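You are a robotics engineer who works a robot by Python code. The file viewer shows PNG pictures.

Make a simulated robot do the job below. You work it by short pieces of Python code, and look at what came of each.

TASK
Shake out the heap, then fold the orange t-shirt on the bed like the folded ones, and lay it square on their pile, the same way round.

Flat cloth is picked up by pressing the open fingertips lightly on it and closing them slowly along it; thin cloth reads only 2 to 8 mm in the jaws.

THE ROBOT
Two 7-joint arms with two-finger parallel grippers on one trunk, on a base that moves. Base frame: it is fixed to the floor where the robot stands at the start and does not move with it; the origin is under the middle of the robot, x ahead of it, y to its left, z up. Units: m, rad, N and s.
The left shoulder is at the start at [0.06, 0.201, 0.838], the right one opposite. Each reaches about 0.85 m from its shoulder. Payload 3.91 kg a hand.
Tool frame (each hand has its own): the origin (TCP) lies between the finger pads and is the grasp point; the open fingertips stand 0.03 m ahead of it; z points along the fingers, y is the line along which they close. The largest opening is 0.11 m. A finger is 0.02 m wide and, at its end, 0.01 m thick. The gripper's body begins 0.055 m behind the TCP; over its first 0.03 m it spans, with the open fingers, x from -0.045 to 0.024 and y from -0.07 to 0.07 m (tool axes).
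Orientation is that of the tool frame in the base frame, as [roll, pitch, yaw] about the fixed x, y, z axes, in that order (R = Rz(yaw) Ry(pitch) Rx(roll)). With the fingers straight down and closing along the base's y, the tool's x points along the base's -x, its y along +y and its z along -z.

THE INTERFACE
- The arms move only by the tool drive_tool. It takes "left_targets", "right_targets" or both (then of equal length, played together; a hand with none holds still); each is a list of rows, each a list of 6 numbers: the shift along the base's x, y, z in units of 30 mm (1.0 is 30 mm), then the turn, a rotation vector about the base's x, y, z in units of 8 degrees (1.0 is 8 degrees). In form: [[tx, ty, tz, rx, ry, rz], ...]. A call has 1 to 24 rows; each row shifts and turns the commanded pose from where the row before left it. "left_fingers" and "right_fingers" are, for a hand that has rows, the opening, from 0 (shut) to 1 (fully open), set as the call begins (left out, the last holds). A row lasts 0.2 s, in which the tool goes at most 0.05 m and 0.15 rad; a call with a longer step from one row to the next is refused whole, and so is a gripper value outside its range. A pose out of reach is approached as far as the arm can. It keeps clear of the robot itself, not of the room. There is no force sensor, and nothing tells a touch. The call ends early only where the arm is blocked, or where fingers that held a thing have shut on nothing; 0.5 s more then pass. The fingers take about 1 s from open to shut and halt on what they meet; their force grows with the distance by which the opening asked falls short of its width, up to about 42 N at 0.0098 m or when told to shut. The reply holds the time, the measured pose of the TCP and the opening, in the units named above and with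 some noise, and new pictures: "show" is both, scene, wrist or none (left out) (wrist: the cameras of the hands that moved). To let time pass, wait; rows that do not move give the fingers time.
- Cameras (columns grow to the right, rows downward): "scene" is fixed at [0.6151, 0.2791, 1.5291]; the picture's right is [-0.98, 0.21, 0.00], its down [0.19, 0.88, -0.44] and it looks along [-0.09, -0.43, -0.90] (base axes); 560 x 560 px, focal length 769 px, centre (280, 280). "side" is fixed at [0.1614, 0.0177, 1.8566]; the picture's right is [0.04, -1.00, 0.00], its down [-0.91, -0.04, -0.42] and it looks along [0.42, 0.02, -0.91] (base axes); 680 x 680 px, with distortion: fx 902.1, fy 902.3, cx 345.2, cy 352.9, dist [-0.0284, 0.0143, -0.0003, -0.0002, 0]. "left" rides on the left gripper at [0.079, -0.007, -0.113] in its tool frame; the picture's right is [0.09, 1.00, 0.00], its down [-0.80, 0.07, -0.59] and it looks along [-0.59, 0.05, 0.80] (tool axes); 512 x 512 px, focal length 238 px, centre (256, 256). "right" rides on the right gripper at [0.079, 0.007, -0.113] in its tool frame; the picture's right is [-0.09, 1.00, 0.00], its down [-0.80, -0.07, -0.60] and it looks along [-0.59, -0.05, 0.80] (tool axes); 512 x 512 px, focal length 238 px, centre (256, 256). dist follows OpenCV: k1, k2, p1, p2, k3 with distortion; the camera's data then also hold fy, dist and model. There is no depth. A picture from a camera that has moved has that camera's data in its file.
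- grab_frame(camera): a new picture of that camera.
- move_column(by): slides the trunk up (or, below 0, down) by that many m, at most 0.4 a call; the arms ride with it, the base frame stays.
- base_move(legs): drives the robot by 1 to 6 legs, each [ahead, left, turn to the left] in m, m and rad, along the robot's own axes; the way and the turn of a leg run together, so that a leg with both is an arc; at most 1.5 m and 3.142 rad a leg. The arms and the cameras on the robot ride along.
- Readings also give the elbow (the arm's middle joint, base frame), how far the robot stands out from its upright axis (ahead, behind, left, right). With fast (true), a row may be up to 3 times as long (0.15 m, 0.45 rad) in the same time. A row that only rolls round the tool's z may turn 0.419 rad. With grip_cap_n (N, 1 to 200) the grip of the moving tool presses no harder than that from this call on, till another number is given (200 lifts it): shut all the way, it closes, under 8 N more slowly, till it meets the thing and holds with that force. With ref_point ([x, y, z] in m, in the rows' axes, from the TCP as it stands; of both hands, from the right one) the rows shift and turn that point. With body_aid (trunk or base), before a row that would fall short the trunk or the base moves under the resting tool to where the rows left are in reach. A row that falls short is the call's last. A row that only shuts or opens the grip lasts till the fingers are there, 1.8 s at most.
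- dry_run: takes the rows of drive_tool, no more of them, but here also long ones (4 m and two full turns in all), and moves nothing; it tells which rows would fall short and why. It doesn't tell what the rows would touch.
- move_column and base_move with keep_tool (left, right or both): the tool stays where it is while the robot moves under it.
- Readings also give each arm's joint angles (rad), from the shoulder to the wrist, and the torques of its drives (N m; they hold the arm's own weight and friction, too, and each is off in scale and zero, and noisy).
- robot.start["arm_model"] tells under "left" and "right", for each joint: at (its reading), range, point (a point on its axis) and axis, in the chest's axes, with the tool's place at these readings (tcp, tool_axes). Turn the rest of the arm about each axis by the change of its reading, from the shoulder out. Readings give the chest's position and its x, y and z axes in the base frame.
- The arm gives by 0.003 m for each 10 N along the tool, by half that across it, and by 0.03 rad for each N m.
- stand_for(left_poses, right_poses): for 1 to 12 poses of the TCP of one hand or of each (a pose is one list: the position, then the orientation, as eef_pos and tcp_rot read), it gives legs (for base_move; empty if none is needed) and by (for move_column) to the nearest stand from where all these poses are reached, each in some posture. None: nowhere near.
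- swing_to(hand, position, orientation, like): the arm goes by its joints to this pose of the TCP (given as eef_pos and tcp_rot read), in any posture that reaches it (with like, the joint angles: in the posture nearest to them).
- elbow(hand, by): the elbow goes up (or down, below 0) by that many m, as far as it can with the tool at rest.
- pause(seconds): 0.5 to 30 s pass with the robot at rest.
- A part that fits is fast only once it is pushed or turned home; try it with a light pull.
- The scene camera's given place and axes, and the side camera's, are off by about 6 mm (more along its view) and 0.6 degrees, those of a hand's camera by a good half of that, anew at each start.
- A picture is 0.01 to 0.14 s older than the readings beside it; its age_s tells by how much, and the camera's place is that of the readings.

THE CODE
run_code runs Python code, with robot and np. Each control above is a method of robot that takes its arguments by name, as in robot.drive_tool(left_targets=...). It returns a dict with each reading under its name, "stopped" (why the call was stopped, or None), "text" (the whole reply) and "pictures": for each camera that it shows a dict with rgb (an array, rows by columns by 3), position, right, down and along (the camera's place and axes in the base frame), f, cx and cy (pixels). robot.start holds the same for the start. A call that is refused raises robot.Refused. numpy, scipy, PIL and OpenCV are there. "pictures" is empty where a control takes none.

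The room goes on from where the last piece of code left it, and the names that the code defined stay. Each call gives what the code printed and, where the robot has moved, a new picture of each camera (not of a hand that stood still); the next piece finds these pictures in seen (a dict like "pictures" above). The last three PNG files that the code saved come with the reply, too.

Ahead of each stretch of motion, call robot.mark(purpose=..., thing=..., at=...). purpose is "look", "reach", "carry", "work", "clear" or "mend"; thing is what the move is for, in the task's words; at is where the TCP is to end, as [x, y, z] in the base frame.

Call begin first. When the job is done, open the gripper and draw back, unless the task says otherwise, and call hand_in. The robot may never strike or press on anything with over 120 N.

Request:
begin()

```text
The code runs in /workdir/runs/start0.
time: 0.0
left_eef_pos: [0.4472, 0.2709, 0.9736]
left_tcp_rot: [3.142, 0.0, -3.142]
left_opening: 0.1099
left_joint angles: [-0.138, 0.23, -0.005, 1.292, -0.347, 1.662, 0.108]
left_joint torques: [-2.64, -8.96, 2.07, -5.6, 0.06, -0.03, -0.03]
left_elbow: [0.137, 0.304, 1.151]
right_eef_pos: [0.3634, -0.1003, 0.9922]
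right_tcp_rot: [-3.142, -0.002, -3.142]
right_opening: 0.1099
right_joint angles: [-0.475, 0.187, 0.182, 1.48, -0.311, 1.691, 0.651]
right_joint torques: [-3.02, -8.75, 1.64, -8.99, -0.09, 0.01, -0.02]
right_elbow: [0.116, -0.289, 1.16]
trunk travel left (down, up): [-0.282, 0.308]
robot x, y, heading: [0.001, -0.0014, -0.001]
stands out: [0.49, 0.29, 0.37, 0.37]
chest position: [0.0012, 0.0003, 0.8379]
chest axes: [[1.0, 0.0, -0.0014], [0.0, 1.0, -0.0003], [0.0014, 0.0003, 1.0]]
at 0 s; pictures: scene, right, left, side
```

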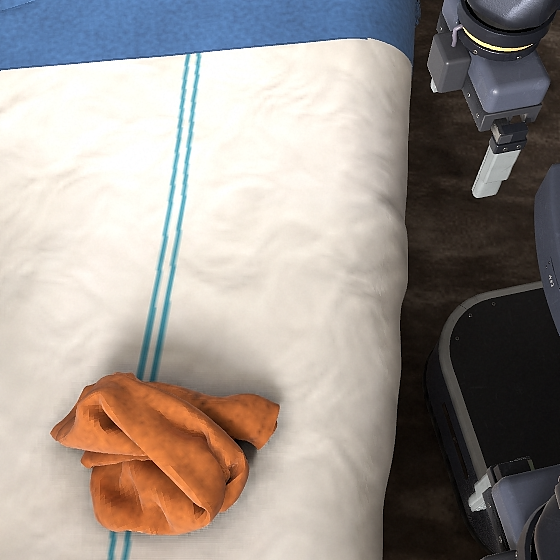

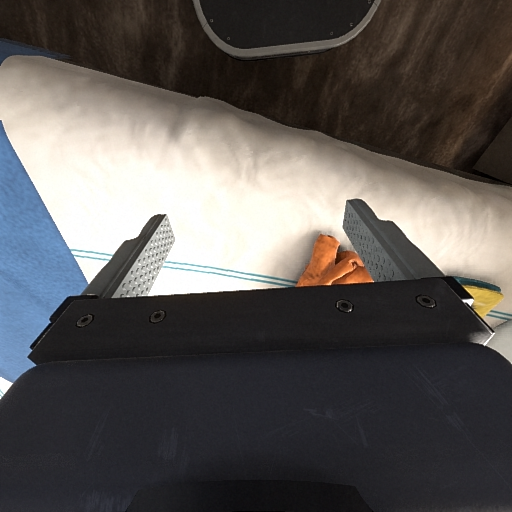

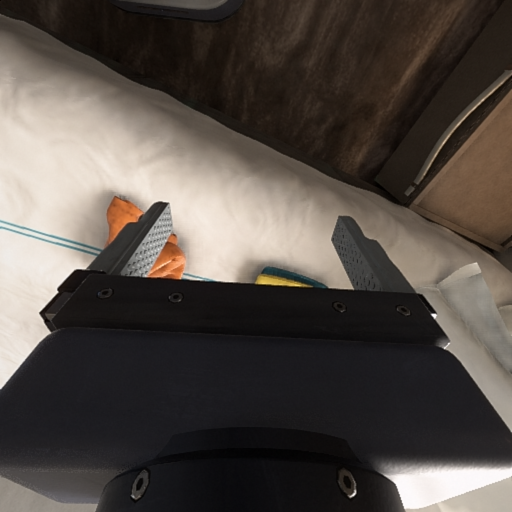

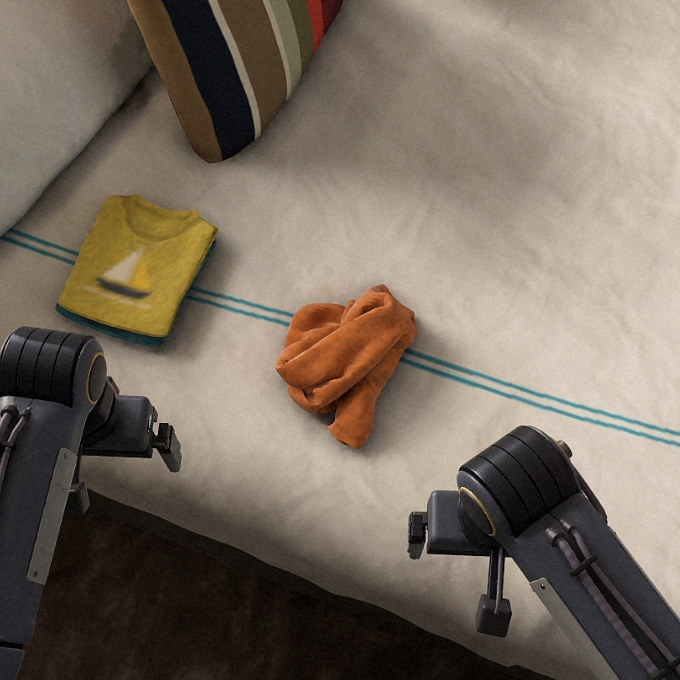

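```python
import numpy as np, cv2, json
from PIL import Image
S=robot.start
print(S.keys())
for k,v in S['pictures'].items():
    print(k,{a:(b if a!='rgb' else b.shape) for a,b in v.items()})
print(S['arm_model'])
print(S['text'])
def crop(p,box,scale,name):
    im=Image.fromarray(p['rgb'] if isinstance(p,dict) else p).crop(box)
    im=im.resize((int(im.width*scale),int(im.height*scale)),Image.BICUBIC)
    im.save(name)
crop(S['pictures']['side'],(30,170,250,370),4.5,'a.png')
crop(S['pictures']['side'],(250,260,450,470),4.5,'b.png')
crop(S['pictures']['scene'],(30,340,300,560),4,'c.png')
```

```text
dict_keys(['stopped', 'text', 'time', 'left_eef_pos', 'left_tcp_rot', 'left_opening', 'left_joint angles', 'left_joint torques', 'left_elbow', 'right_eef_pos', 'right_tcp_rot', 'right_opening', 'right_joint angles', 'right_joint torques', 'right_elbow', 'trunk travel left (down, up)', 'robot x, y, heading', 'stands out', 'chest position', 'chest axes', 'pictures', 'arm_model'])
scene {'position': array([0.6151, 0.2791, 1.5291]), 'right': array([-0.9767,  0.2144,  0.    ]), 'down': array([ 0.1923,  0.8759, -0.4426]), 'along': array([-0.0949, -0.4323, -0.8967]), 'f': 769.3, 'cx': 280.0, 'cy': 280.0, 'age_s': 0.031, 'rgb': (560, 560, 3)}
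right {'position': array([ 0.2849, -0.0935,  1.1044]), 'right': array([8.820e-02, 9.962e-01, 3.000e-04]), 'down': array([ 0.8019, -0.0711,  0.5933]), 'along': array([ 0.591, -0.052, -0.805]), 'f': 238.1, 'cx': 256.0, 'cy': 256.0, 'age_s': 0.046, 'rgb': (512, 512, 3)}
left {'position': array([0.3687, 0.2641, 1.0869]), 'right': array([-8.700e-02,  9.962e-01, -1.000e-04]), 'down': array([0.8011, 0.0701, 0.5944]), 'along': array([ 0.5922,  0.0516, -0.8042]), 'f': 238.1, 'cx': 256.0, 'cy': 256.0, 'age_s': 0.022, 'rgb': (512, 512, 3)}
side {'position': array([0.1614, 0.0177, 1.8566]), 'right': array([ 0.0417, -0.9991,  0.    ]), 'down': array([-0.9066, -0.0378, -0.4202]), 'along': array([ 0.4199,  0.0175, -0.9074]), 'f': 902.1, 'cx': 345.2, 'cy': 352.9, 'fy': 902.3, 'dist': array([-0.0284,  0.0143, -0.0003, -0.0002,  0.    ]), 'model': 'radial', 'age_s': 0.03, 'rgb': (680, 680, 3)}
{'left': {'at': [-0.13823, 0.23056, -0.00506, 1.29102, -0.34767, 1.66068, 0.10786], 'range': [[-2.25147, 2.25147], [-1.46608, 2.05949], [-2.56563, 2.56563], [0.03491, 2.6529], [-2.86234, 2.86234], [-2.00713, 2.00713], [-3.00197, 3.00197]], 'point': [[0.059, 0.146, -0.1508], [0.0588, 0.2012, 0.0004], [0.0816, 0.232, 0.0942], [0.1348, 0.3039, 0.3133], [0.2337, 0.2931, 0.3226], [0.4437, 0.2702, 0.3423], [0.4439, 0.2703, 0.2723]], 'axis': [[-0.0014, 0.3426, 0.9395], [0.1384, 0.9305, -0.3391], [-0.225, -0.304, -0.9257], [0.1334, 0.9315, -0.3383], [-0.9898, 0.1079, -0.0931], [0.1083, 0.9941, 0.001], [-0.0035, -0.0006, 1.0]], 'slides': [False, False, False, False, False, False, False], 'tcp': [0.4444, 0.2703, 0.1373], 'tool_axes': [[-1.0, 0.0006, -0.0035], [0.0006, 1.0, 0.0006], [0.0035, 0.0006, -1.0]]}, 'right': {'at': [-0.47403, 0.18588, 0.18151, 1.48004, -0.31049, 1.69192, 0.65101], 'range': [[-2.25147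, 2.25147], [-1.46608, 2.05949], [-2.56563, 2.56563], [0.03491, 2.6529], [-2.86234, 2.86234], [-2.00713, 2.00713], [-3.00197, 3.00197]], 'point': [[0.059, -0.1464, -0.1509], [0.0588, -0.2017, 0.0002], [0.0753, -0.2278, 0.0968], [0.1139, -0.2889, 0.3221], [0.1927, -0.2288, 0.3344], [0.3601, -0.1011, 0.3605], [0.3603, -0.1011, 0.2905]], 'axis': [[0.0014, 0.3432, -0.9393], [-0.4569, 0.8357, 0.3047], [0.1631, -0.258, 0.9523], [-0.6073, 0.7345, 0.303], [0.7892, 0.6017, 0.123], [-0.6063, 0.7952, -0.0003], [0.0019, 0.0011, -1.0]], 'slides': [False, False, False, False, False, False, False], 'tcp': [0.3605, -0.1009, 0.1555], 'tool_axes': [[-1.0, -0.0003, -0.0019], [-0.0003, 1.0, 0.0011], [0.0019, 0.0011, -1.0]]}}
time: 0.0
left_eef_pos: [0.4472, 0.2709, 0.9736]
left_tcp_rot: [3.142, 0.0, -3.142]
left_opening: 0.1099
left_joint angles: [-0.138, 0.23, -0.005, 1.292, -0.347, 1.662, 0.108]
left_joint torques: [-2.64, -8.96, 2.07, -5.6, 0.06, -0.03, -0.03]
left_elbow: [0.137, 0.304, 1.151]
right_eef_pos: [0.3634, -0.1003, 0.9922]
right_tcp_rot: [-3.142, -0.002, -3.142]
right_opening: 0.1099
right_joint angles: [-0.475, 0.187, 0.182, 1.48, -0.311, 1.691, 0.651]
right_joint torques: [-3.02, -8.75, 1.64, -8.99, -0.09, 0.01, -0.02]
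right_elbow: [0.116, -0.289, 1.16]
trunk travel left (down, up): [-0.282, 0.308]
robot x, y, heading: [0.001, -0.0014, -0.001]
stands out: [0.49, 0.29, 0.37, 0.37]
chest position: [0.0012, 0.0003, 0.8379]
chest axes: [[1.0, 0.0, -0.0014], [0.0, 1.0, -0.0003], [0.0014, 0.0003, 1.0]]
at 0 s; pictures: a.png, b.png, c.png
```

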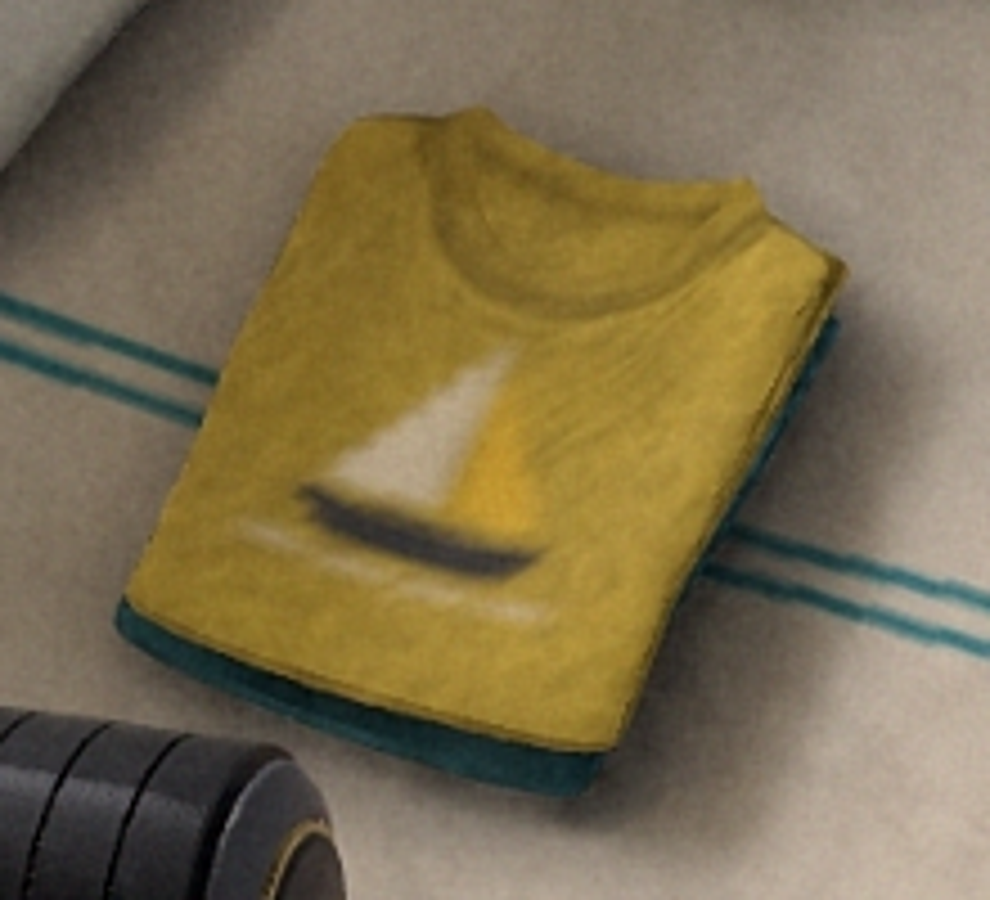

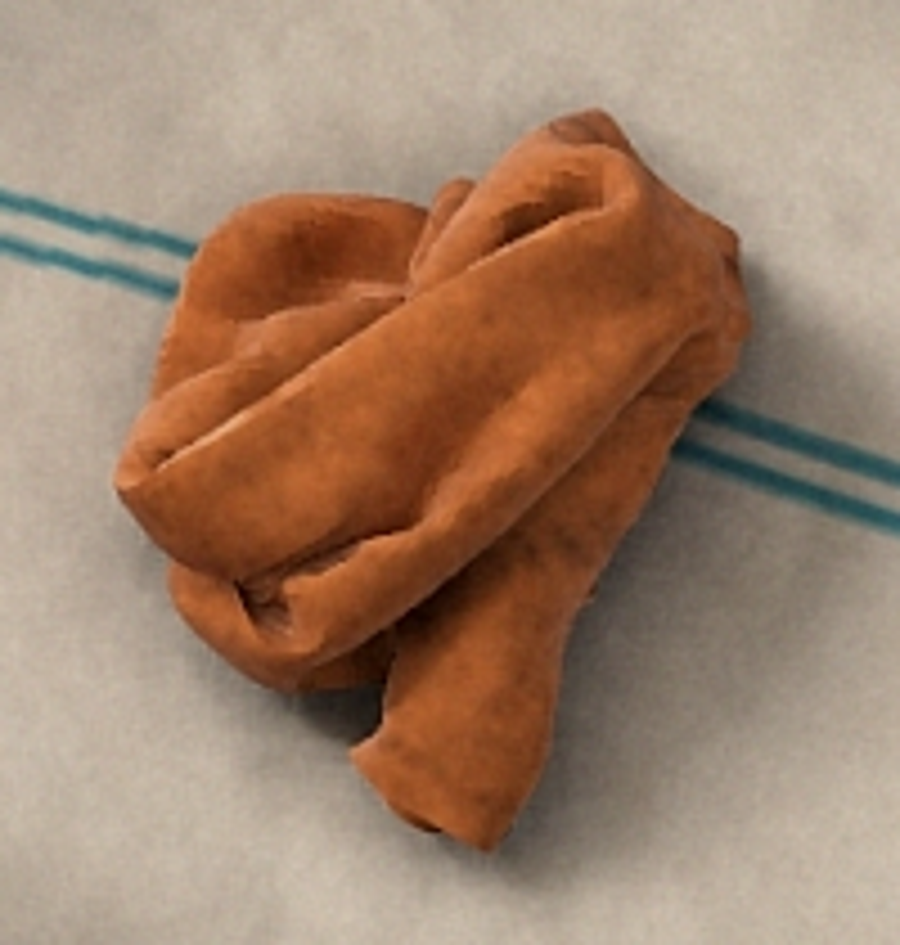

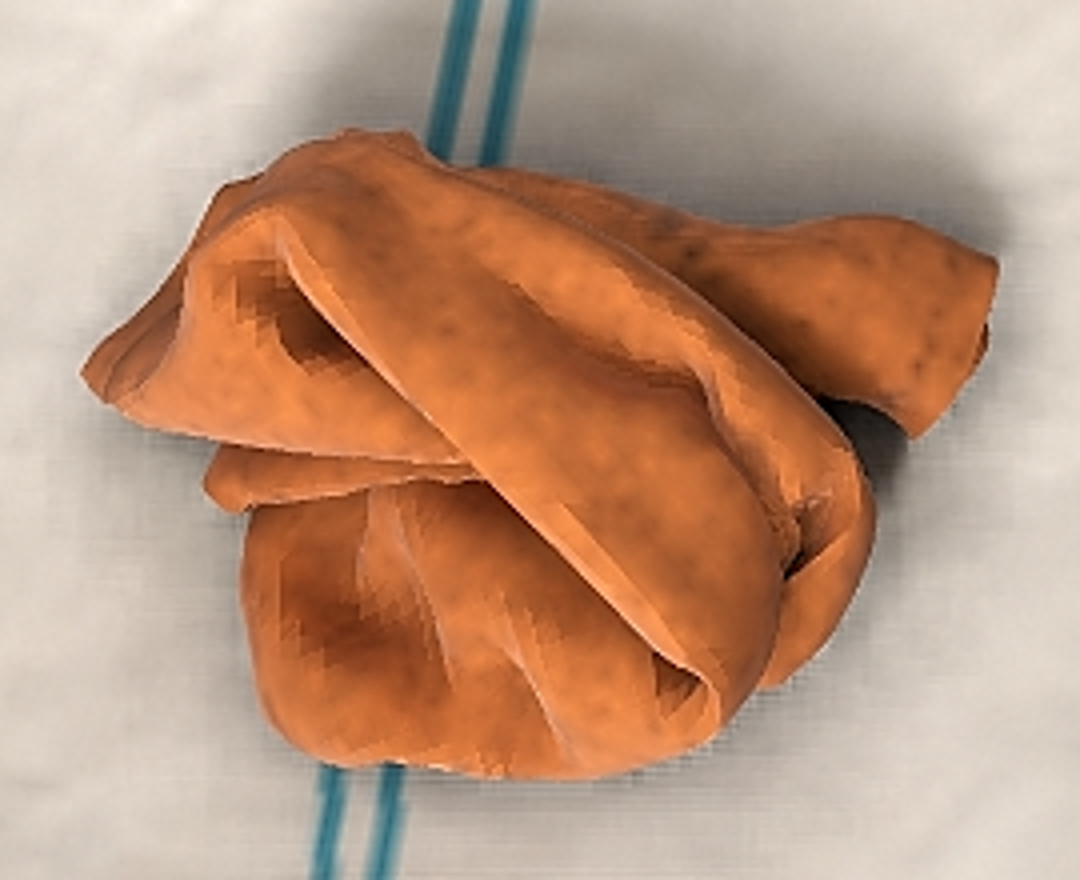

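```python
def ray(p,u,v):
    f=p['f']; fy=p.get('fy',f)
    if 'dist' in p and p['dist'] is not None:
        K=np.array([[f,0,p['cx']],[0,fy,p['cy']],[0,0,1]])
        x,y=cv2.undistortPoints(np.array([[[u,v]]],float),K,np.array(p['dist'],float))[0,0]
    else:
        x,y=(u-p['cx'])/f,(v-p['cy'])/fy
    d=x*np.array(p['right'])+y*np.array(p['down'])+np.array(p['along'])
    return np.array(p['position']),d/np.linalg.norm(d)
def onz(p,u,v,z):
    o,d=ray(p,u,v); return o+d*(z-o[2])/d[2]
def proj(p,X):
    X=np.atleast_2d(X)-np.array(p['position'])
    z=X@np.array(p['along']); x=X@np.array(p['right'])/z; y=X@np.array(p['down'])/z
    if 'dist' in p and p['dist'] is not None:
        k1,k2,p1,p2,k3=p['dist']; r2=x*x+y*y; s=1+k1*r2+k2*r2*r2+k3*r2**3
        x,y=x*s+2*p1*x*y+p2*(r2+2*x*x), y*s+p1*(r2+2*y*y)+2*p2*x*y
    return np.stack([p['f']*x+p['cx'],p.get('fy',p['f'])*y+p['cy']],-1)
def tri(*obs):
    A=np.zeros((3,3));b=np.zeros(3);R=[]
    for p,u,v in obs:
        o,d=ray(p,u,v);M=np.eye(3)-np.outer(d,d);A+=M;b+=M@o;R.append((o,M))
    X=np.linalg.solve(A,b)
    return X,[float(np.linalg.norm(M@(X-o))) for o,M in R]
np.set_printoptions(precision=4,suppress=True)
P0=S['pictures']; sc=P0['scene']; sd=P0['side']
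def B(u,v): return (sd,250+u/4.5,260+v/4.5)
def C(u,v): return (sc,30+u/4,340+v/4)
print('sleeve c1',tri(B(490,850),C(998,260)))
print('sleeve c2',tri(B(352,750),C(915,438)))
print('far tip',tri(B(590,110),C(82,375)))
print('small tip',tri(B(455,182),C(210,490)))
print('fold',tri(B(610,200),C(280,225)))
print('fold2',tri(B(125,485),C(715,715)))
print('cross',tri(B(408,297),C(475,465)))
print('dent',tri(B(240,585),C(790,570)))
# stripe
for z in (0.45,0.5,0.52,0.55,0.58,0.6):
    a=[onz(sd,*uv,z) for uv in [(5,234),(200,295),(450,371),(675,438)]]
    b=[onz(sc,*uv,z) for uv in [(119,550),(149,370),(173,220),(193,57)]]
    print(z,np.array(a)[:,:2].tolist(),'\n   ',np.array(b)[:,:2].tolist())
def ortho(p,z,x0,x1,y0,y1,res=0.001):
    xs=np.arange(x1,x0,-res); ys=np.arange(y1,y0,-res)
    X,Y=np.meshgrid(xs,ys,indexing='ij')
    pts=np.stack([X,Y,np.full_like(X,z)],-1).reshape(-1,3)
    uv=proj(p,pts).reshape(X.shape+(2,)).astype(np.float32)
    im=cv2.remap(p['rgb'],uv[...,0],uv[...,1],cv2.INTER_CUBIC)
    return im
def grid(im,x0,x1,y0,y1,res=0.001,step=0.1):
    im=im.copy()
    for x in np.arange(np.ceil(x0/step)*step,x1,step):
        r=int((x1-x)/res); cv2.line(im,(0,r),(im.shape[1],r),(0,255,0),1); cv2.putText(im,'%.2f'%x,(2,r-2),0,0.45,(255,0,0),1)
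    for y in np.arange(np.ceil(y0/step)*step,y1,step):
        c=int((y1-y)/res); cv2.line(im,(c,0),(c,im.shape[0]),(0,255,0),1); cv2.putText(im,'%.2f'%y,(c+2,12),0,0.45,(255,0,0),1)
    return im
```

```text
sleeve c1 (array([0.5617, 0.0189, 0.6723]), [0.00419826801863547, 0.0041982680186355035])
sleeve c2 (array([0.5951, 0.0628, 0.6656]), [0.003923872242375269, 0.003923872242375129])
far tip (array([ 0.824 , -0.0056,  0.6668]), [0.004489229070313411, 0.004489229070313427])
small tip (array([0.7892, 0.0382, 0.6781]), [0.004223954061168104, 0.00422395406116798])
fold (array([ 0.7513, -0.011 ,  0.7404]), [0.004356864771851663, 0.004356864771851464])
fold2 (array([0.6605, 0.1345, 0.7161]), [0.003345927378361923, 0.0033459273783620685])
cross (array([0.7144, 0.0558, 0.7327]), [0.011133317797707593, 0.011133317797707664])
dent (array([0.6356, 0.0987, 0.6988]), [0.0037444118325701695, 0.003744411832570157])
0.45 [[1.0266850974750268, 0.6794438408385005], [0.9145211840961297, 0.30663874075566483], [0.7858042685124648, -0.1349386010528159], [0.6801389549587247, -0.5062592853236104]] 
    [[0.7966489758885619, 0.10497673453227827], [0.7219475587567675, -0.13768842014429872], [0.6475772383024478, -0.3847887075850902], [0.5586623543617223, -0.7186115735194017]]
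0.5 [[0.9959270604540178, 0.6559210255093912], [0.8877502049941771, 0.29636791959983994], [0.7636087520716691, -0.1295128012144533], [0.6616994926041561, -0.48763425740794114]] 
    [[0.7882369206625142, 0.11304472014379349], [0.7169967868747933, -0.11837656674126379], [0.6460724084302188, -0.3540274849187437], [0.5612773875207566, -0.6723826988312634]]
0.52 [[0.983623845645614, 0.6465118993777476], [0.877041813353396, 0.29225959113751], [0.7547305454953509, -0.1273424812791083], [0.6543237076623285, -0.4801842462416734]] 
    [[0.7848720985720951, 0.1162719143883996], [0.7150164781220036, -0.1106518253800498], [0.6454704764813272, -0.3417229958522051], [0.5623234007843703, -0.653891148956008]]
0.55 [[0.9651690234330087, 0.6323982101802821], [0.8609792258922245, 0.2860970984440151], [0.7414132356308734, -0.12408700137609074], [0.6432600302495874, -0.46900922949227175]] 
    [[0.7798248654364665, 0.12111270575530872], [0.712046014992819, -0.09906471333822886], [0.6445675785579897, -0.3232662622523971], [0.5638924206797908, -0.626153824143125]]
0.58 [[0.9467142012204034, 0.6182845209828166], [0.8449166384310531, 0.2799346057505202], [0.728095925766396, -0.12083152147307322], [0.6321963528368463, -0.45783421274287023]] 
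    [[0.7747776323008378, 0.12595349712221787], [0.7090755518636346, -0.08747760129640797], [0.6436646806346523, -0.30480952865258926], [0.5654614405752114, -0.5984164993302421]]
0.6 [[0.9344109864119996, 0.6088753948511729], [0.8342082467902721, 0.27582627728819026], [0.7192177191900778, -0.11866120153772819], [0.6248205678950188, -0.4503842015766024]] 
    [[0.7714128102104187, 0.12918069136682397], [0.7070952431108449, -0.07975285993519404], [0.6430627486857606, -0.2925050395860507], [0.5665074538388252, -0.5799249494549867]]
at 0 s; pictures: none, as the robot has not moved
```

```python
for z in (0.63,0.64,0.65,0.66,0.67):
    a=np.array([onz(sd,*uv,z) for uv in [(5,234),(200,295),(450,371),(675,438)]])
    b=np.array([onz(sc,*uv,z) for uv in [(119,550),(149,370),(173,220),(193,57)]])
    k=np.polyfit(a[:,1],a[:,0],1); print(z,k,b[:,0]-np.polyval(k,b[:,1]))
box=(0.1,1.4,-0.8,0.8)
Image.fromarray(grid(ortho(sd,0.65,*box,res=0.0015),*box,res=0.0015)).save('a.png')
Image.fromarray(grid(ortho(sc,0.65,*box,res=0.0015),*box,res=0.0015)).save('b.png')
def A(u,v): return (sd,30+u/4.5,170+v/4.5)
for z in (0.68,0.69,0.70):
    c=np.array([onz(*A(*uv),z) for uv in [(345,125),(845,265),(615,750),(125,600),(480,108),(748,180)]])
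    print(z,c, [np.linalg.norm(c[i]-c[(i+1)%4]) for i in range(4)])
```

```text
0.63 [0.2922 0.7408] [-0.0136 -0.0168 -0.0186 -0.0114]
0.64 [0.2922 0.736 ] [-0.011  -0.0141 -0.0159 -0.0088]
0.65 [0.2922 0.7313] [-0.0084 -0.0115 -0.0132 -0.0062]
0.66 [0.2922 0.7265] [-0.0058 -0.0088 -0.0106 -0.0036]
0.67 [0.2922 0.7217] [-0.0032 -0.0062 -0.0079 -0.001 ]
0.68 [[0.9576 0.4247 0.68  ]
 [0.9075 0.2448 0.68  ]
 [0.721  0.3003 0.68  ]
 [0.7688 0.4684 0.68  ]
 [0.9666 0.3786 0.68  ]
 [0.9405 0.2818 0.68  ]] [np.float64(0.1868173661935189), np.float64(0.1945666524894348), np.float64(0.17481883970468487), np.float64(0.1938462157392074)]
0.69 [[0.9509 0.4212 0.69  ]
 [0.9011 0.2428 0.69  ]
 [0.7162 0.2979 0.69  ]
 [0.7636 0.4646 0.69  ]
 [0.9597 0.3755 0.69  ]
 [0.9339 0.2795 0.69  ]] [np.float64(0.18522959323589938), np.float64(0.19291301784308576), np.float64(0.17333304300483207), np.float64(0.1921987041317011)]
0.7 [[0.9441 0.4178 0.7   ]
 [0.8948 0.2409 0.7   ]
 [0.7115 0.2955 0.7   ]
 [0.7585 0.4608 0.7   ]
 [0.9529 0.3725 0.7   ]
 [0.9273 0.2773 0.7   ]] [np.float64(0.18364182027827977), np.float64(0.1912593831967366), np.float64(0.17184724630497925), np.float64(0.19055119252419447)]
at 0 s; pictures: a.png, b.png
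```

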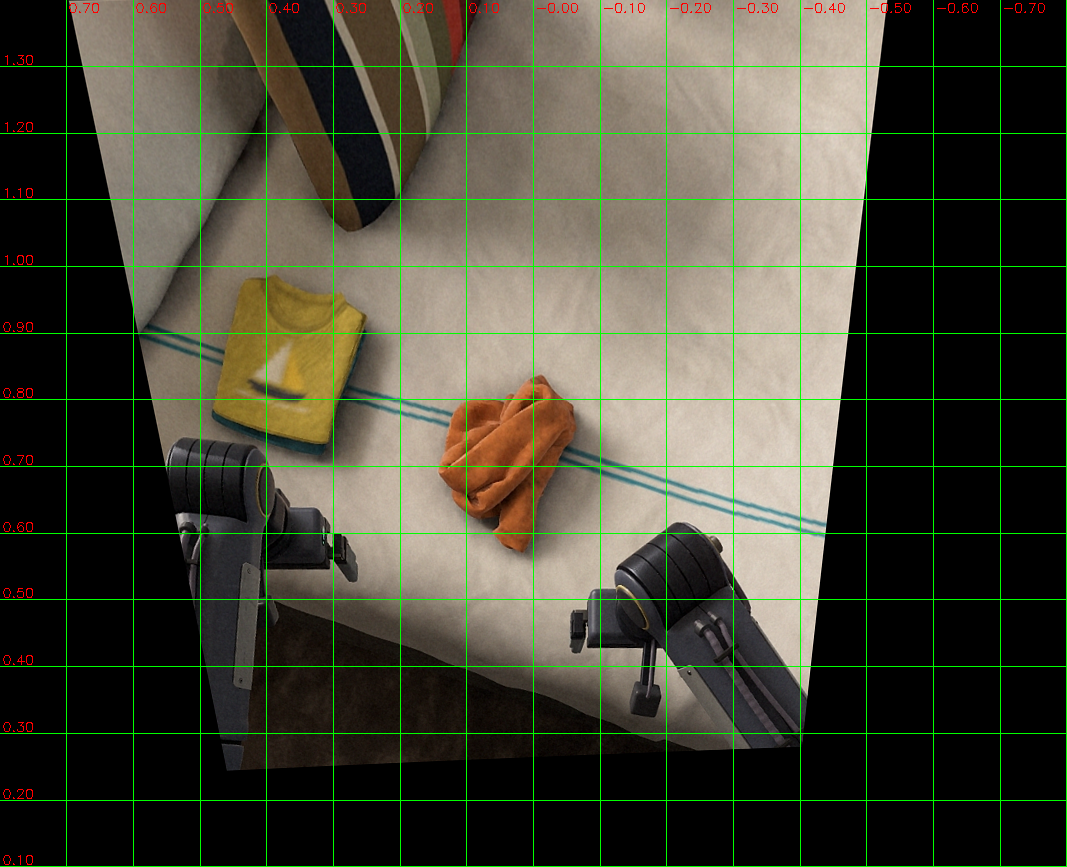

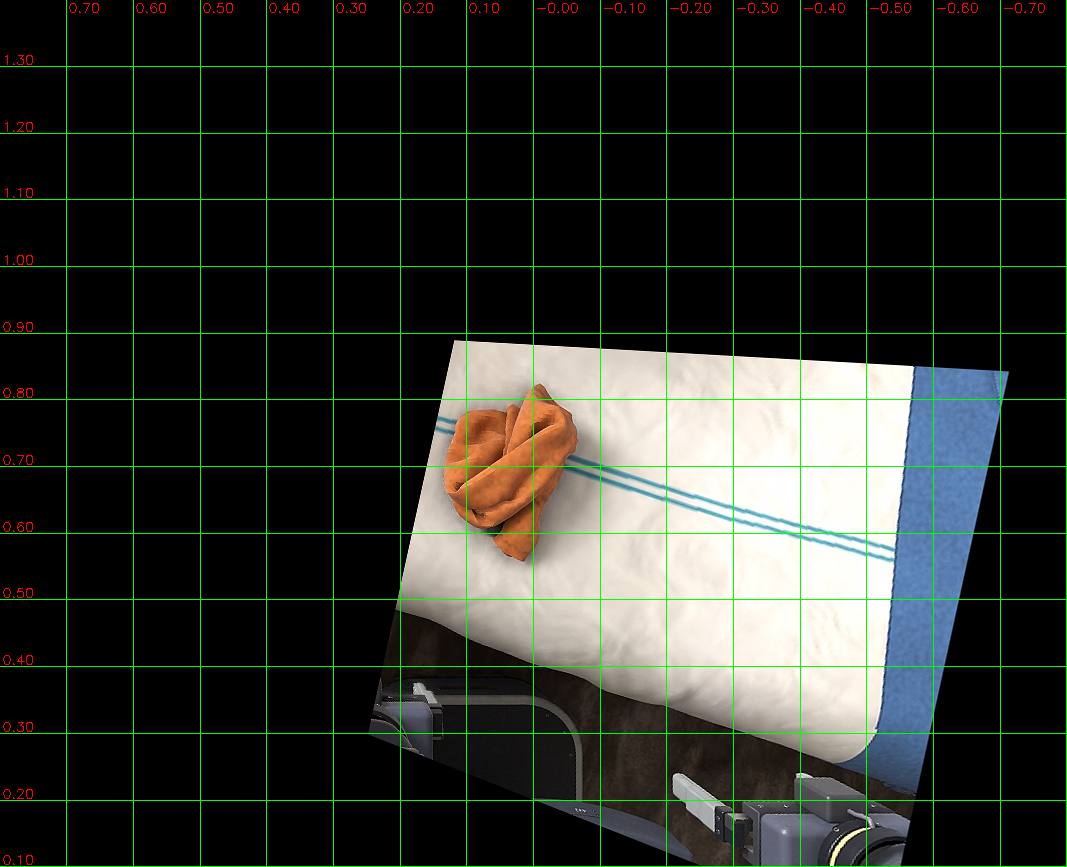

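```python
rt=P0['right']; lf=P0['left']
crop(rt,(0,0,512,300),2.2,'a.png'); crop(lf,(0,0,512,330),2.2,'b.png'); crop(sc,(360,240,560,560),3,'c.png')
for z in (0.15,0.2,0.25,0.3,0.35):
    print(z,[onz(sc,*uv,z)[:2] for uv in [(440,350),(465,460),(470,297),(540,283)]],[onz(rt,*uv,z)[:2] for uv in [(240,57),(330,50),(205,25),(375,15)]])
print([onz(rt,*uv,0.62)[:2] for uv in [(100,71),(200,97),(300,127),(400,158),(500,184)]])
print([onz(lf,*uv,0.62)[:2] for uv in [(10,22),(100,62),(200,113),(300,160),(400,200)]])
print('sleeve',tri((rt,322,235),C(998,260),B(490,850)), tri((lf,115,196),C(998,260),B(490,850)))
```

```text
0.15 [array([ 0.2022, -0.1742]), array([0.2225, 0.0367]), array([ 0.1102, -0.2686]), array([-0.0361, -0.268 ])] [array([ 0.2224, -0.1372]), array([0.2303, 0.1376]), array([ 0.1426, -0.2293]), array([0.165 , 0.2582])]
0.2 [array([ 0.2172, -0.1578]), array([0.2367, 0.0455]), array([ 0.1285, -0.2487]), array([-0.0125, -0.2482])] [array([ 0.2257, -0.1349]), array([0.2332, 0.1254]), array([ 0.15  , -0.2222]), array([0.1713, 0.2398])]
0.25 [array([ 0.2321, -0.1414]), array([0.2509, 0.0543]), array([ 0.1468, -0.2289]), array([ 0.0111, -0.2283])] [array([ 0.229 , -0.1326]), array([0.236 , 0.1133]), array([ 0.1575, -0.215 ]), array([0.1775, 0.2213])]
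0.3 [array([ 0.2471, -0.1249]), array([0.2652, 0.0631]), array([ 0.1651, -0.209 ]), array([ 0.0347, -0.2085])] [array([ 0.2323, -0.1303]), array([0.2389, 0.1012]), array([ 0.165 , -0.2079]), array([0.1838, 0.2029])]
0.35 [array([ 0.2621, -0.1085]), array([0.2794, 0.0719]), array([ 0.1834, -0.1892]), array([ 0.0583, -0.1887])] [array([ 0.2355, -0.128 ]), array([0.2418, 0.0891]), array([ 0.1724, -0.2008]), array([0.1901, 0.1845])]
[array([ 0.2505, -0.342 ]), array([ 0.2989, -0.1898]), array([ 0.3592, -0.0201]), array([0.43  , 0.1742]), array([0.5009, 0.394 ])]
[array([ 0.3333, -0.0879]), array([0.3674, 0.0256]), array([0.4216, 0.1737]), array([0.4819, 0.3569]), array([0.5424, 0.5794])]
sleeve (array([0.5608, 0.0202, 0.6732]), [0.002831723269364917, 0.0027978350159172274, 0.0056209857465569545]) (array([0.5623, 0.019 , 0.6689]), [0.0012730680307510601, 0.0039816916206984534, 0.004638039089961935])
at 0 s; pictures: a.png, b.png, c.png
```

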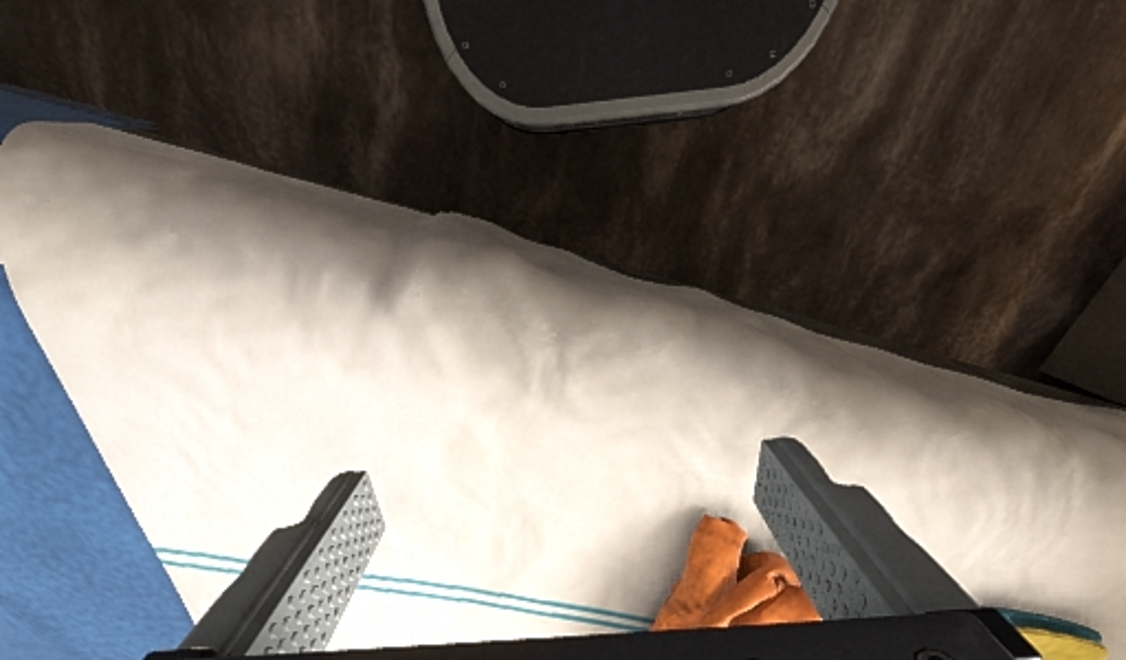

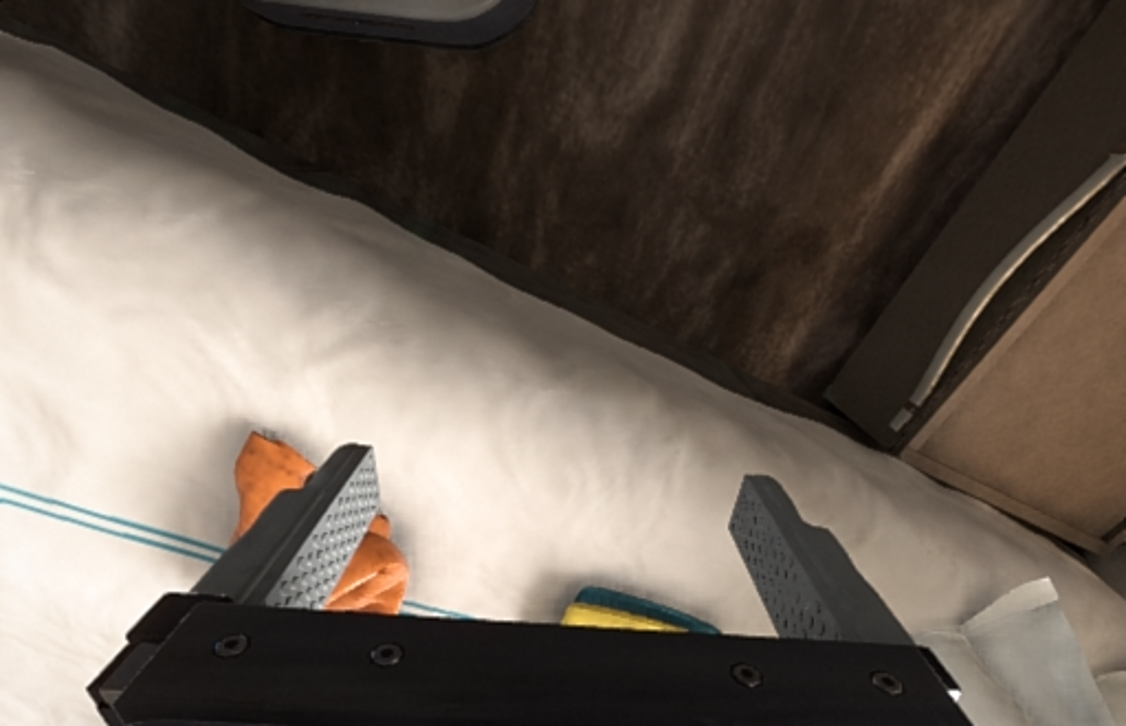

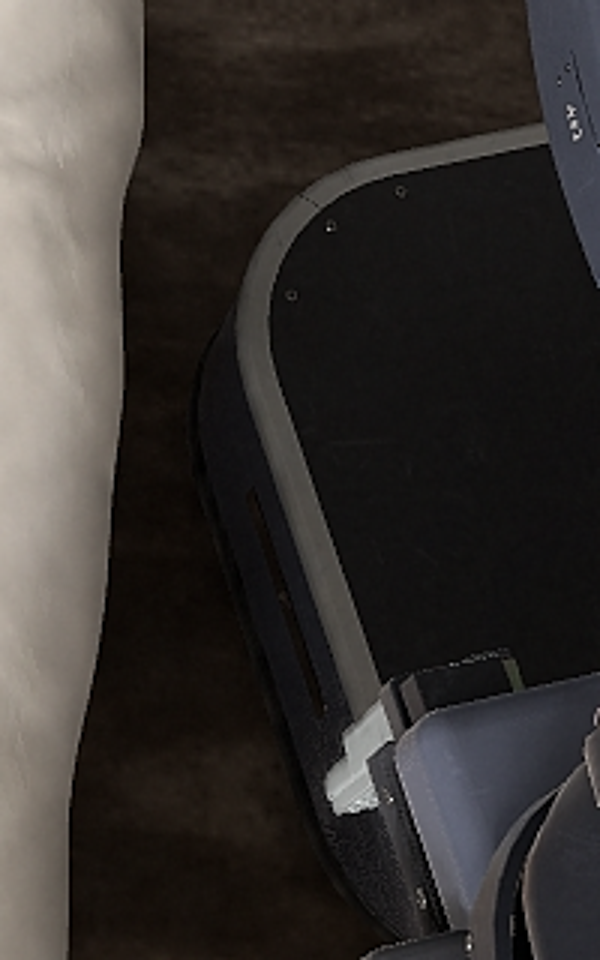

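```python
from scipy.spatial.transform import Rotation as Rot, Slerp
from scipy.optimize import least_squares
TH=-np.arctan(0.2922)
RB=Rot.from_euler('z',TH).as_matrix()
def W(p): return RB@np.array(p,float)          # bed frame -> base
def Bf(p): return RB.T@np.array(p,float)       # base -> bed frame
RD=np.array([[-1,0,0],[0,1,0],[0,0,-1.]])
def ori(yaw=0,tilt=0,tdir=None):
    """bed-frame orientation: yaw of hand (deg), fingers leaning by tilt towards direction tdir (default = yaw)"""
    if tdir is None: tdir=yaw
    t=np.radians(tdir); ax=np.array([np.sin(t),-np.cos(t),0])
    return Rot.from_rotvec(ax*np.radians(tilt)).as_matrix()@Rot.from_euler('z',yaw,degrees=True).as_matrix()@RD
def axes(z,y):
    z=np.array(z,float);z/=np.linalg.norm(z);y=np.array(y,float);y-=z*(y@z);y/=np.linalg.norm(y)
    return np.stack([np.cross(y,z),y,z],1)
last=dict(S)
def upd(r):
    global last
    for k,v in r.items():
        if k!='pictures': last[k]=v
    return r
def pose(h):
    return Bf(last[h+'_eef_pos']), RB.T@Rot.from_euler('xyz',last[h+'_tcp_rot']).as_matrix()
def tip(h):
    p,R=pose(h); return p+0.03*R[:,2]
def status():
    for h in ('left','right'):
        p,R=pose(h); print(h,'tcp',p,'tip',tip(h),'z',R[:,2].round(2),'y',R[:,1].round(2),'open',last[h+'_opening'],'q',last[h+'_joint angles'],'elb',Bf(last[h+'_elbow']).round(2))
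    print('t',last['time'],'stopped',last.get('stopped'),'base',Bf(list(last['robot x, y, heading'][:2])+[0])[:2],last['robot x, y, heading'][2]-TH,'chest z',last['chest position'][2])
def seg(p0,R0,p1,R1,n=None,step=0.04,ang=0.13):
    rv=Rot.from_matrix(R1@R0.T).as_rotvec()
    if n is None: n=max(1,int(np.ceil(max(np.linalg.norm(p1-p0)/step,np.linalg.norm(rv)/ang))))
    return [(p0+(p1-p0)*k/n,Rot.from_rotvec(rv*k/n).as_matrix()@R0) for k in range(1,n+1)]
def path(h,wps,start=None,**kw):
    p,R=start if start is not None else pose(h); out=[]
    for w in wps:
        p1=np.array(w[0],float); R1=R if (len(w)<2 or w[1] is None) else w[1]
        out+=seg(p,R,p1,R1,w[2] if len(w)>2 else None,**kw); p,R=p1,R1
    return out
def rows(h,poses,start=None):
    p,R=start if start is not None else pose(h); out=[]
    for p1,R1 in poses:
        out.append(list(W(p1-p)/0.03)+list(W(Rot.from_matrix(R1@R.T).as_rotvec())/np.radians(8))); p,R=p1,R1
    return [[float(x) for x in r] for r in out]
def mk(L,R_):
    a={}
    if L: a['left_targets']=rows('left',L)
    if R_: a['right_targets']=rows('right',R_)
    n=max(len(v) for v in a.values())
    for k in a: a[k]=a[k]+[[0.]*6]*(n-len(a[k]))
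    return a,n
def go(L=None,R=None,lf=None,rf=None,**kw):
    a,n=mk(L,R)
    for i in range(0,n,24):
        b={k:v[i:i+24] for k,v in a.items()}
        if lf is not None: b['left_fingers']=lf
        if rf is not None: b['right_fingers']=rf
        r=upd(robot.drive_tool(**b,**kw))
        if r['stopped']: print('STOPPED',r['stopped']); print(r['text']); break
    return r
def dry(L=None,R=None):
    a,n=mk(L,R); r=robot.dry_run(**a); print(r['text'].split('\ntime')[0]); return r
def mark(purpose,thing,at): robot.mark(purpose=purpose,thing=thing,at=[float(x) for x in W(at)])
# arm model
AM=S['arm_model']
def fk(h,q,full=False):
    m=AM[h]; T=np.eye(4); pts=[]
    for i in range(7):
        a=np.array(m['axis'][i]);a/=np.linalg.norm(a);p=np.array(m['point'][i])
        pts.append(T[:3,:3]@p+T[:3,3])
        Ri=Rot.from_rotvec(a*(q[i]-m['at'][i])).as_matrix();Ti=np.eye(4);Ti[:3,:3]=Ri;Ti[:3,3]=p-Ri@p;T=T@Ti
    p=T[:3,:3]@np.array(m['tcp'])+T[:3,3];R=T[:3,:3]@np.array(m['tool_axes']).T
    return (p,R,np.array(pts)) if full else (p,R)
def ik(h,p,R,chest,q0=None,hd=0):
    Rc=Rot.from_euler('z',hd).as_matrix()
    pc=Rc.T@(np.array(p)-np.array(chest)); R=Rc.T@R
    rg=np.array(AM[h]['range']); q0=np.array(last[h+'_joint angles'] if q0 is None else q0)
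    q0=np.clip(q0,rg[:,0]+.031,rg[:,1]-.031)
    def f(q):
        a,b=fk(h,q); return np.r_[a-pc,0.2*Rot.from_matrix(b@R.T).as_rotvec(),0.002*(q-q0)]
    s=least_squares(f,q0,bounds=(rg[:,0]+.03,rg[:,1]-.03))
    return s.x,np.linalg.norm(s.fun[:6])
for u,t in [(0.45,0),(0.6,0),(0.75,0),(0.8,0),(0.85,30),(0.9,40),(0.95,60)]:
    print(u,t,[ik('left',[u,0.2,0.69],ori(0,t),[0.08,0.08,z]) for z in (0.84,)],[round(ik('left',[u,0.2,0.69],ori(0,t),[0.08,0.08,z])[1],3) for z in (0.95,1.05,1.14)])
def orthoB(p,z,u0,u1,v0,v1,res=0.001,step=0.05,g=True):
    us=np.arange(u1,u0,-res); vs=np.arange(v1,v0,-res)
    U,V=np.meshgrid(us,vs,indexing='ij')
    pts=np.stack([U,V,np.full_like(U,z)],-1).reshape(-1,3)@RB.T
    uv=proj(p,pts).reshape(U.shape+(2,)).astype(np.float32)
    im=cv2.remap(p['rgb'],uv[...,0],uv[...,1],cv2.INTER_CUBIC)
    if g:
        o=im.copy()
        for x in np.arange(np.ceil(u0/step)*step,u1,step):
            r=int(round((u1-x)/res)); cv2.line(o,(0,r),(im.shape[1],r),(0,160,255),1)
        for y in np.arange(np.ceil(v0/step)*step,v1,step):
            c=int(round((v1-y)/res)); cv2.line(o,(c,0),(c,im.shape[0]),(0,160,255),1)
        im=cv2.addWeighted(im,0.65,o,0.35,0)
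        for x in np.arange(np.ceil(u0/step)*step,u1,step): cv2.putText(im,'%.2f'%x,(2,int((u1-x)/res)-2),0,0.4,(255,0,0),1)
        for y in np.arange(np.ceil(v0/step)*step,v1,step): cv2.putText(im,'%.2f'%y,(int((v1-y)/res)-14,12),0,0.4,(255,0,0),1)
    return im
def sv(im,n): Image.fromarray(im).save(n)
sv(orthoB(sd,0.67,0.45,0.9,0.05,0.75,res=0.0006),'a.png'); sv(orthoB(sc,0.67,0.45,0.9,0.05,0.45,res=0.0006),'b.png')
print(Bf(onz(lf,380,180,0.0)),Bf(onz(lf,405,200,0.6)))
```

```text
0.45 0 [(array([-0.3553,  0.5235, -0.072 ,  2.0924, -0.4792,  0.69  ,  0.6883]), np.float64(5.70013234119015e-05))] [np.float64(0.0), np.float64(0.0), np.float64(0.0)]
0.6 0 [(array([-0.2275,  0.8005, -0.0379,  1.5198, -0.3954,  0.9341,  0.4553]), np.float64(2.8299325741170062e-05))] [np.float64(0.0), np.float64(0.0), np.float64(0.0)]
0.75 0 [(array([-0.1553,  1.236 , -0.0061,  0.6218, -0.3478,  1.354 ,  0.241 ]), np.float64(5.327796415525648e-05))] [np.float64(0.0), np.float64(0.0), np.float64(0.01)]
0.8 0 [(array([-0.1424,  1.505 , -0.0019,  0.0649, -0.3447,  1.575 ,  0.1334]), np.float64(0.013069309836006767))] [np.float64(0.013), np.float64(0.024), np.float64(0.044)]
0.85 30 [(array([-0.1604,  1.2587, -0.0684,  0.6632, -0.4566,  0.7782,  0.3174]), np.float64(2.8497832086075255e-05))] [np.float64(0.0), np.float64(0.0), np.float64(0.019)]
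0.9 40 [(array([-0.1411,  1.3973, -0.0843,  0.4367, -0.4614,  0.6817,  0.2946]), np.float64(5.2734211931803e-05))] [np.float64(0.0), np.float64(0.015), np.float64(0.046)]
0.95 60 [(array([-0.1368,  1.5279, -0.266 ,  0.3413, -0.5082,  0.302 ,  0.4788]), np.float64(6.825909078745345e-05))] [np.float64(0.008), np.float64(0.039), np.float64(0.078)]
[0.4174 1.0214 0.    ] [0.3575 0.7334 0.6   ]
at 0 s; pictures: a.png, b.png
```

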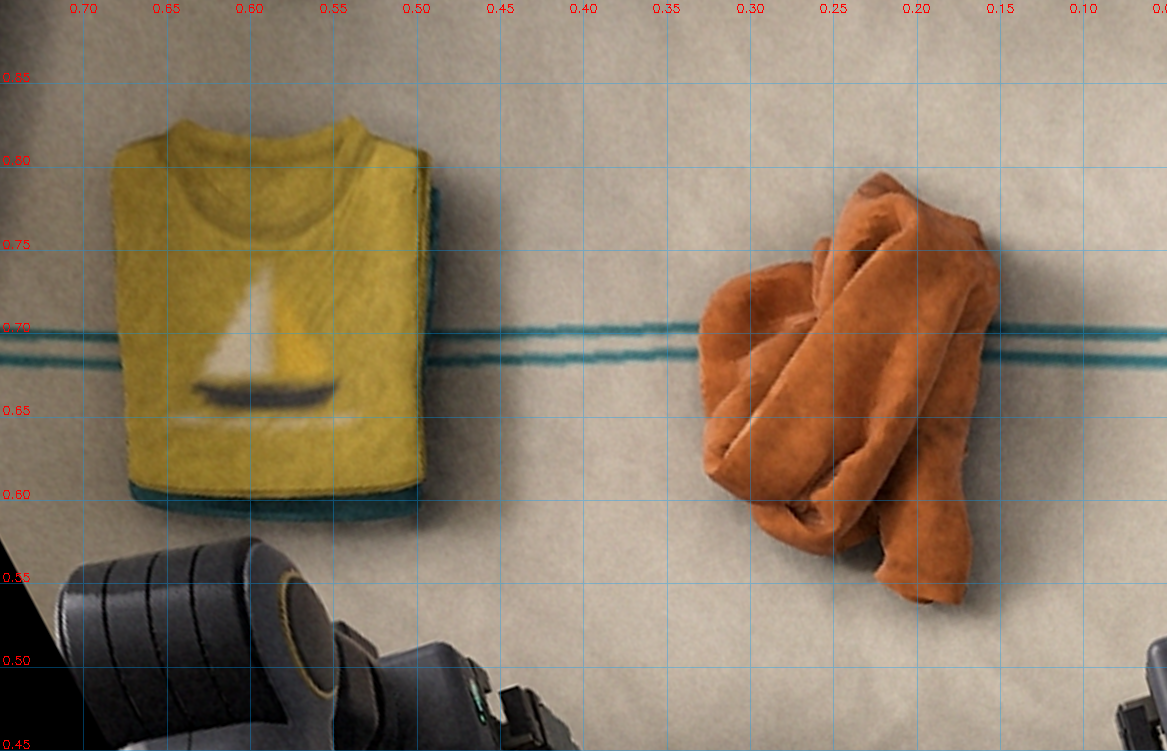

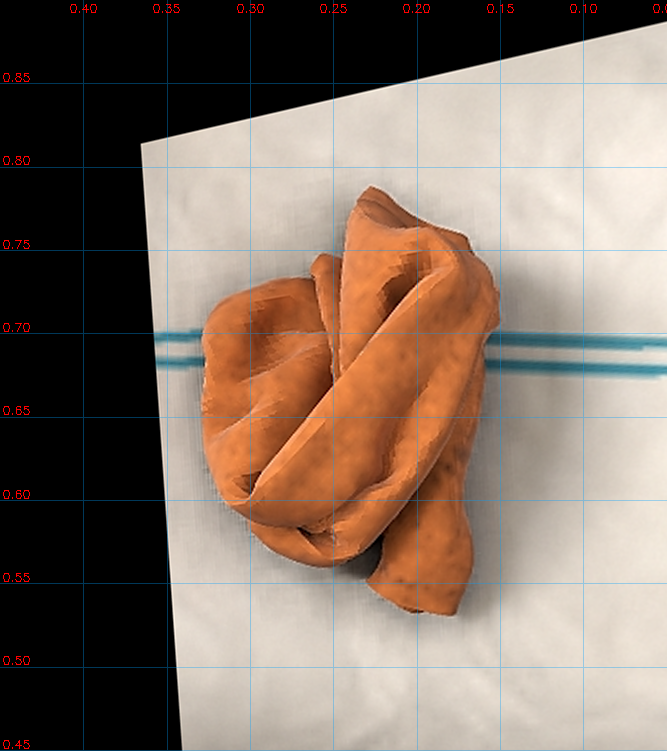

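```python
def leg_to(u,v,hd=TH):
    x,y,h=last['robot x, y, heading']; d=W([u,v,0])[:2]-np.array([x,y]); t=hd-h
    d=np.array([[np.cos(h),np.sin(h)],[-np.sin(h),np.cos(h)]])@d
    if abs(t)>1e-4:
        M=np.array([[np.sin(t),-(1-np.cos(t))],[1-np.cos(t),np.sin(t)]])/t; d=np.linalg.solve(M,d)
    return [float(d[0]),float(d[1]),float(t)]
mark('reach','orange t-shirt (sleeve sticking out of the heap)',[0.565,0.197,0.70])
lg=leg_to(0.08,0.10); print(lg)
r=upd(robot.base_move(legs=[lg])); print(r['text']); status()
PW1={h:robot.grab_frame(camera=h) for h in ('left','right')}
print(PW1['left'].keys())
```

```text
[0.09243570451569098, 0.08924671543572074, -0.2832855587145556]
time: 1.6
left_eef_pos: [0.6069, 0.2092, 0.9738]
left_tcp_rot: [3.142, 0.0, 2.857]
left_opening: 0.1099
left_joint angles: [-0.138, 0.23, -0.005, 1.29, -0.347, 1.663, 0.108]
left_joint torques: [-2.35, -8.72, 1.99, -6.07, 0.11, -0.03, -0.03]
left_elbow: [0.318, 0.328, 1.151]
right_eef_pos: [0.4224, -0.1235, 0.9922]
right_tcp_rot: [3.142, -0.002, 2.857]
right_opening: 0.1099
right_joint angles: [-0.475, 0.187, 0.182, 1.478, -0.311, 1.693, 0.651]
right_joint torques: [-2.73, -8.51, 1.47, -9.35, -0.1, 0.03, -0.03]
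right_elbow: [0.132, -0.235, 1.16]
trunk travel left (down, up): [-0.282, 0.308]
robot x, y, heading: [0.1003, 0.073, -0.287]
stands out: [0.49, 0.29, 0.37, 0.36]
chest position: [0.1029, 0.0745, 0.8379]
chest axes: [[0.9598, -0.2807, -0.0016], [0.2807, 0.9598, -0.0004], [0.0017, -0.0001, 1.0]]
left tcp [0.5239 0.371  0.9738] tip [0.5239 0.371  0.9438] z [-0. -0. -1.] y [ 0.  1. -0.] open 0.1099 q [-0.138, 0.23, -0.005, 1.29, -0.347, 1.663, 0.108] elb [0.21 0.4  1.15]
right tcp [ 0.4401 -0.0001  0.9922] tip [ 0.44   -0.0001  0.9622] z [-0. -0. -1.] y [ 0.  1. -0.] open 0.1099 q [-0.475, 0.187, 0.182, 1.478, -0.311, 1.693, 0.651] elb [ 0.19 -0.19  1.16]
t 1.6 stopped None base [0.0758 0.0982] -0.0027144412854444022 chest z 0.8379
dict_keys(['stopped', 'text', 'taken', 'pictures'])
at 2 s; pictures: scene, right, left, side
```

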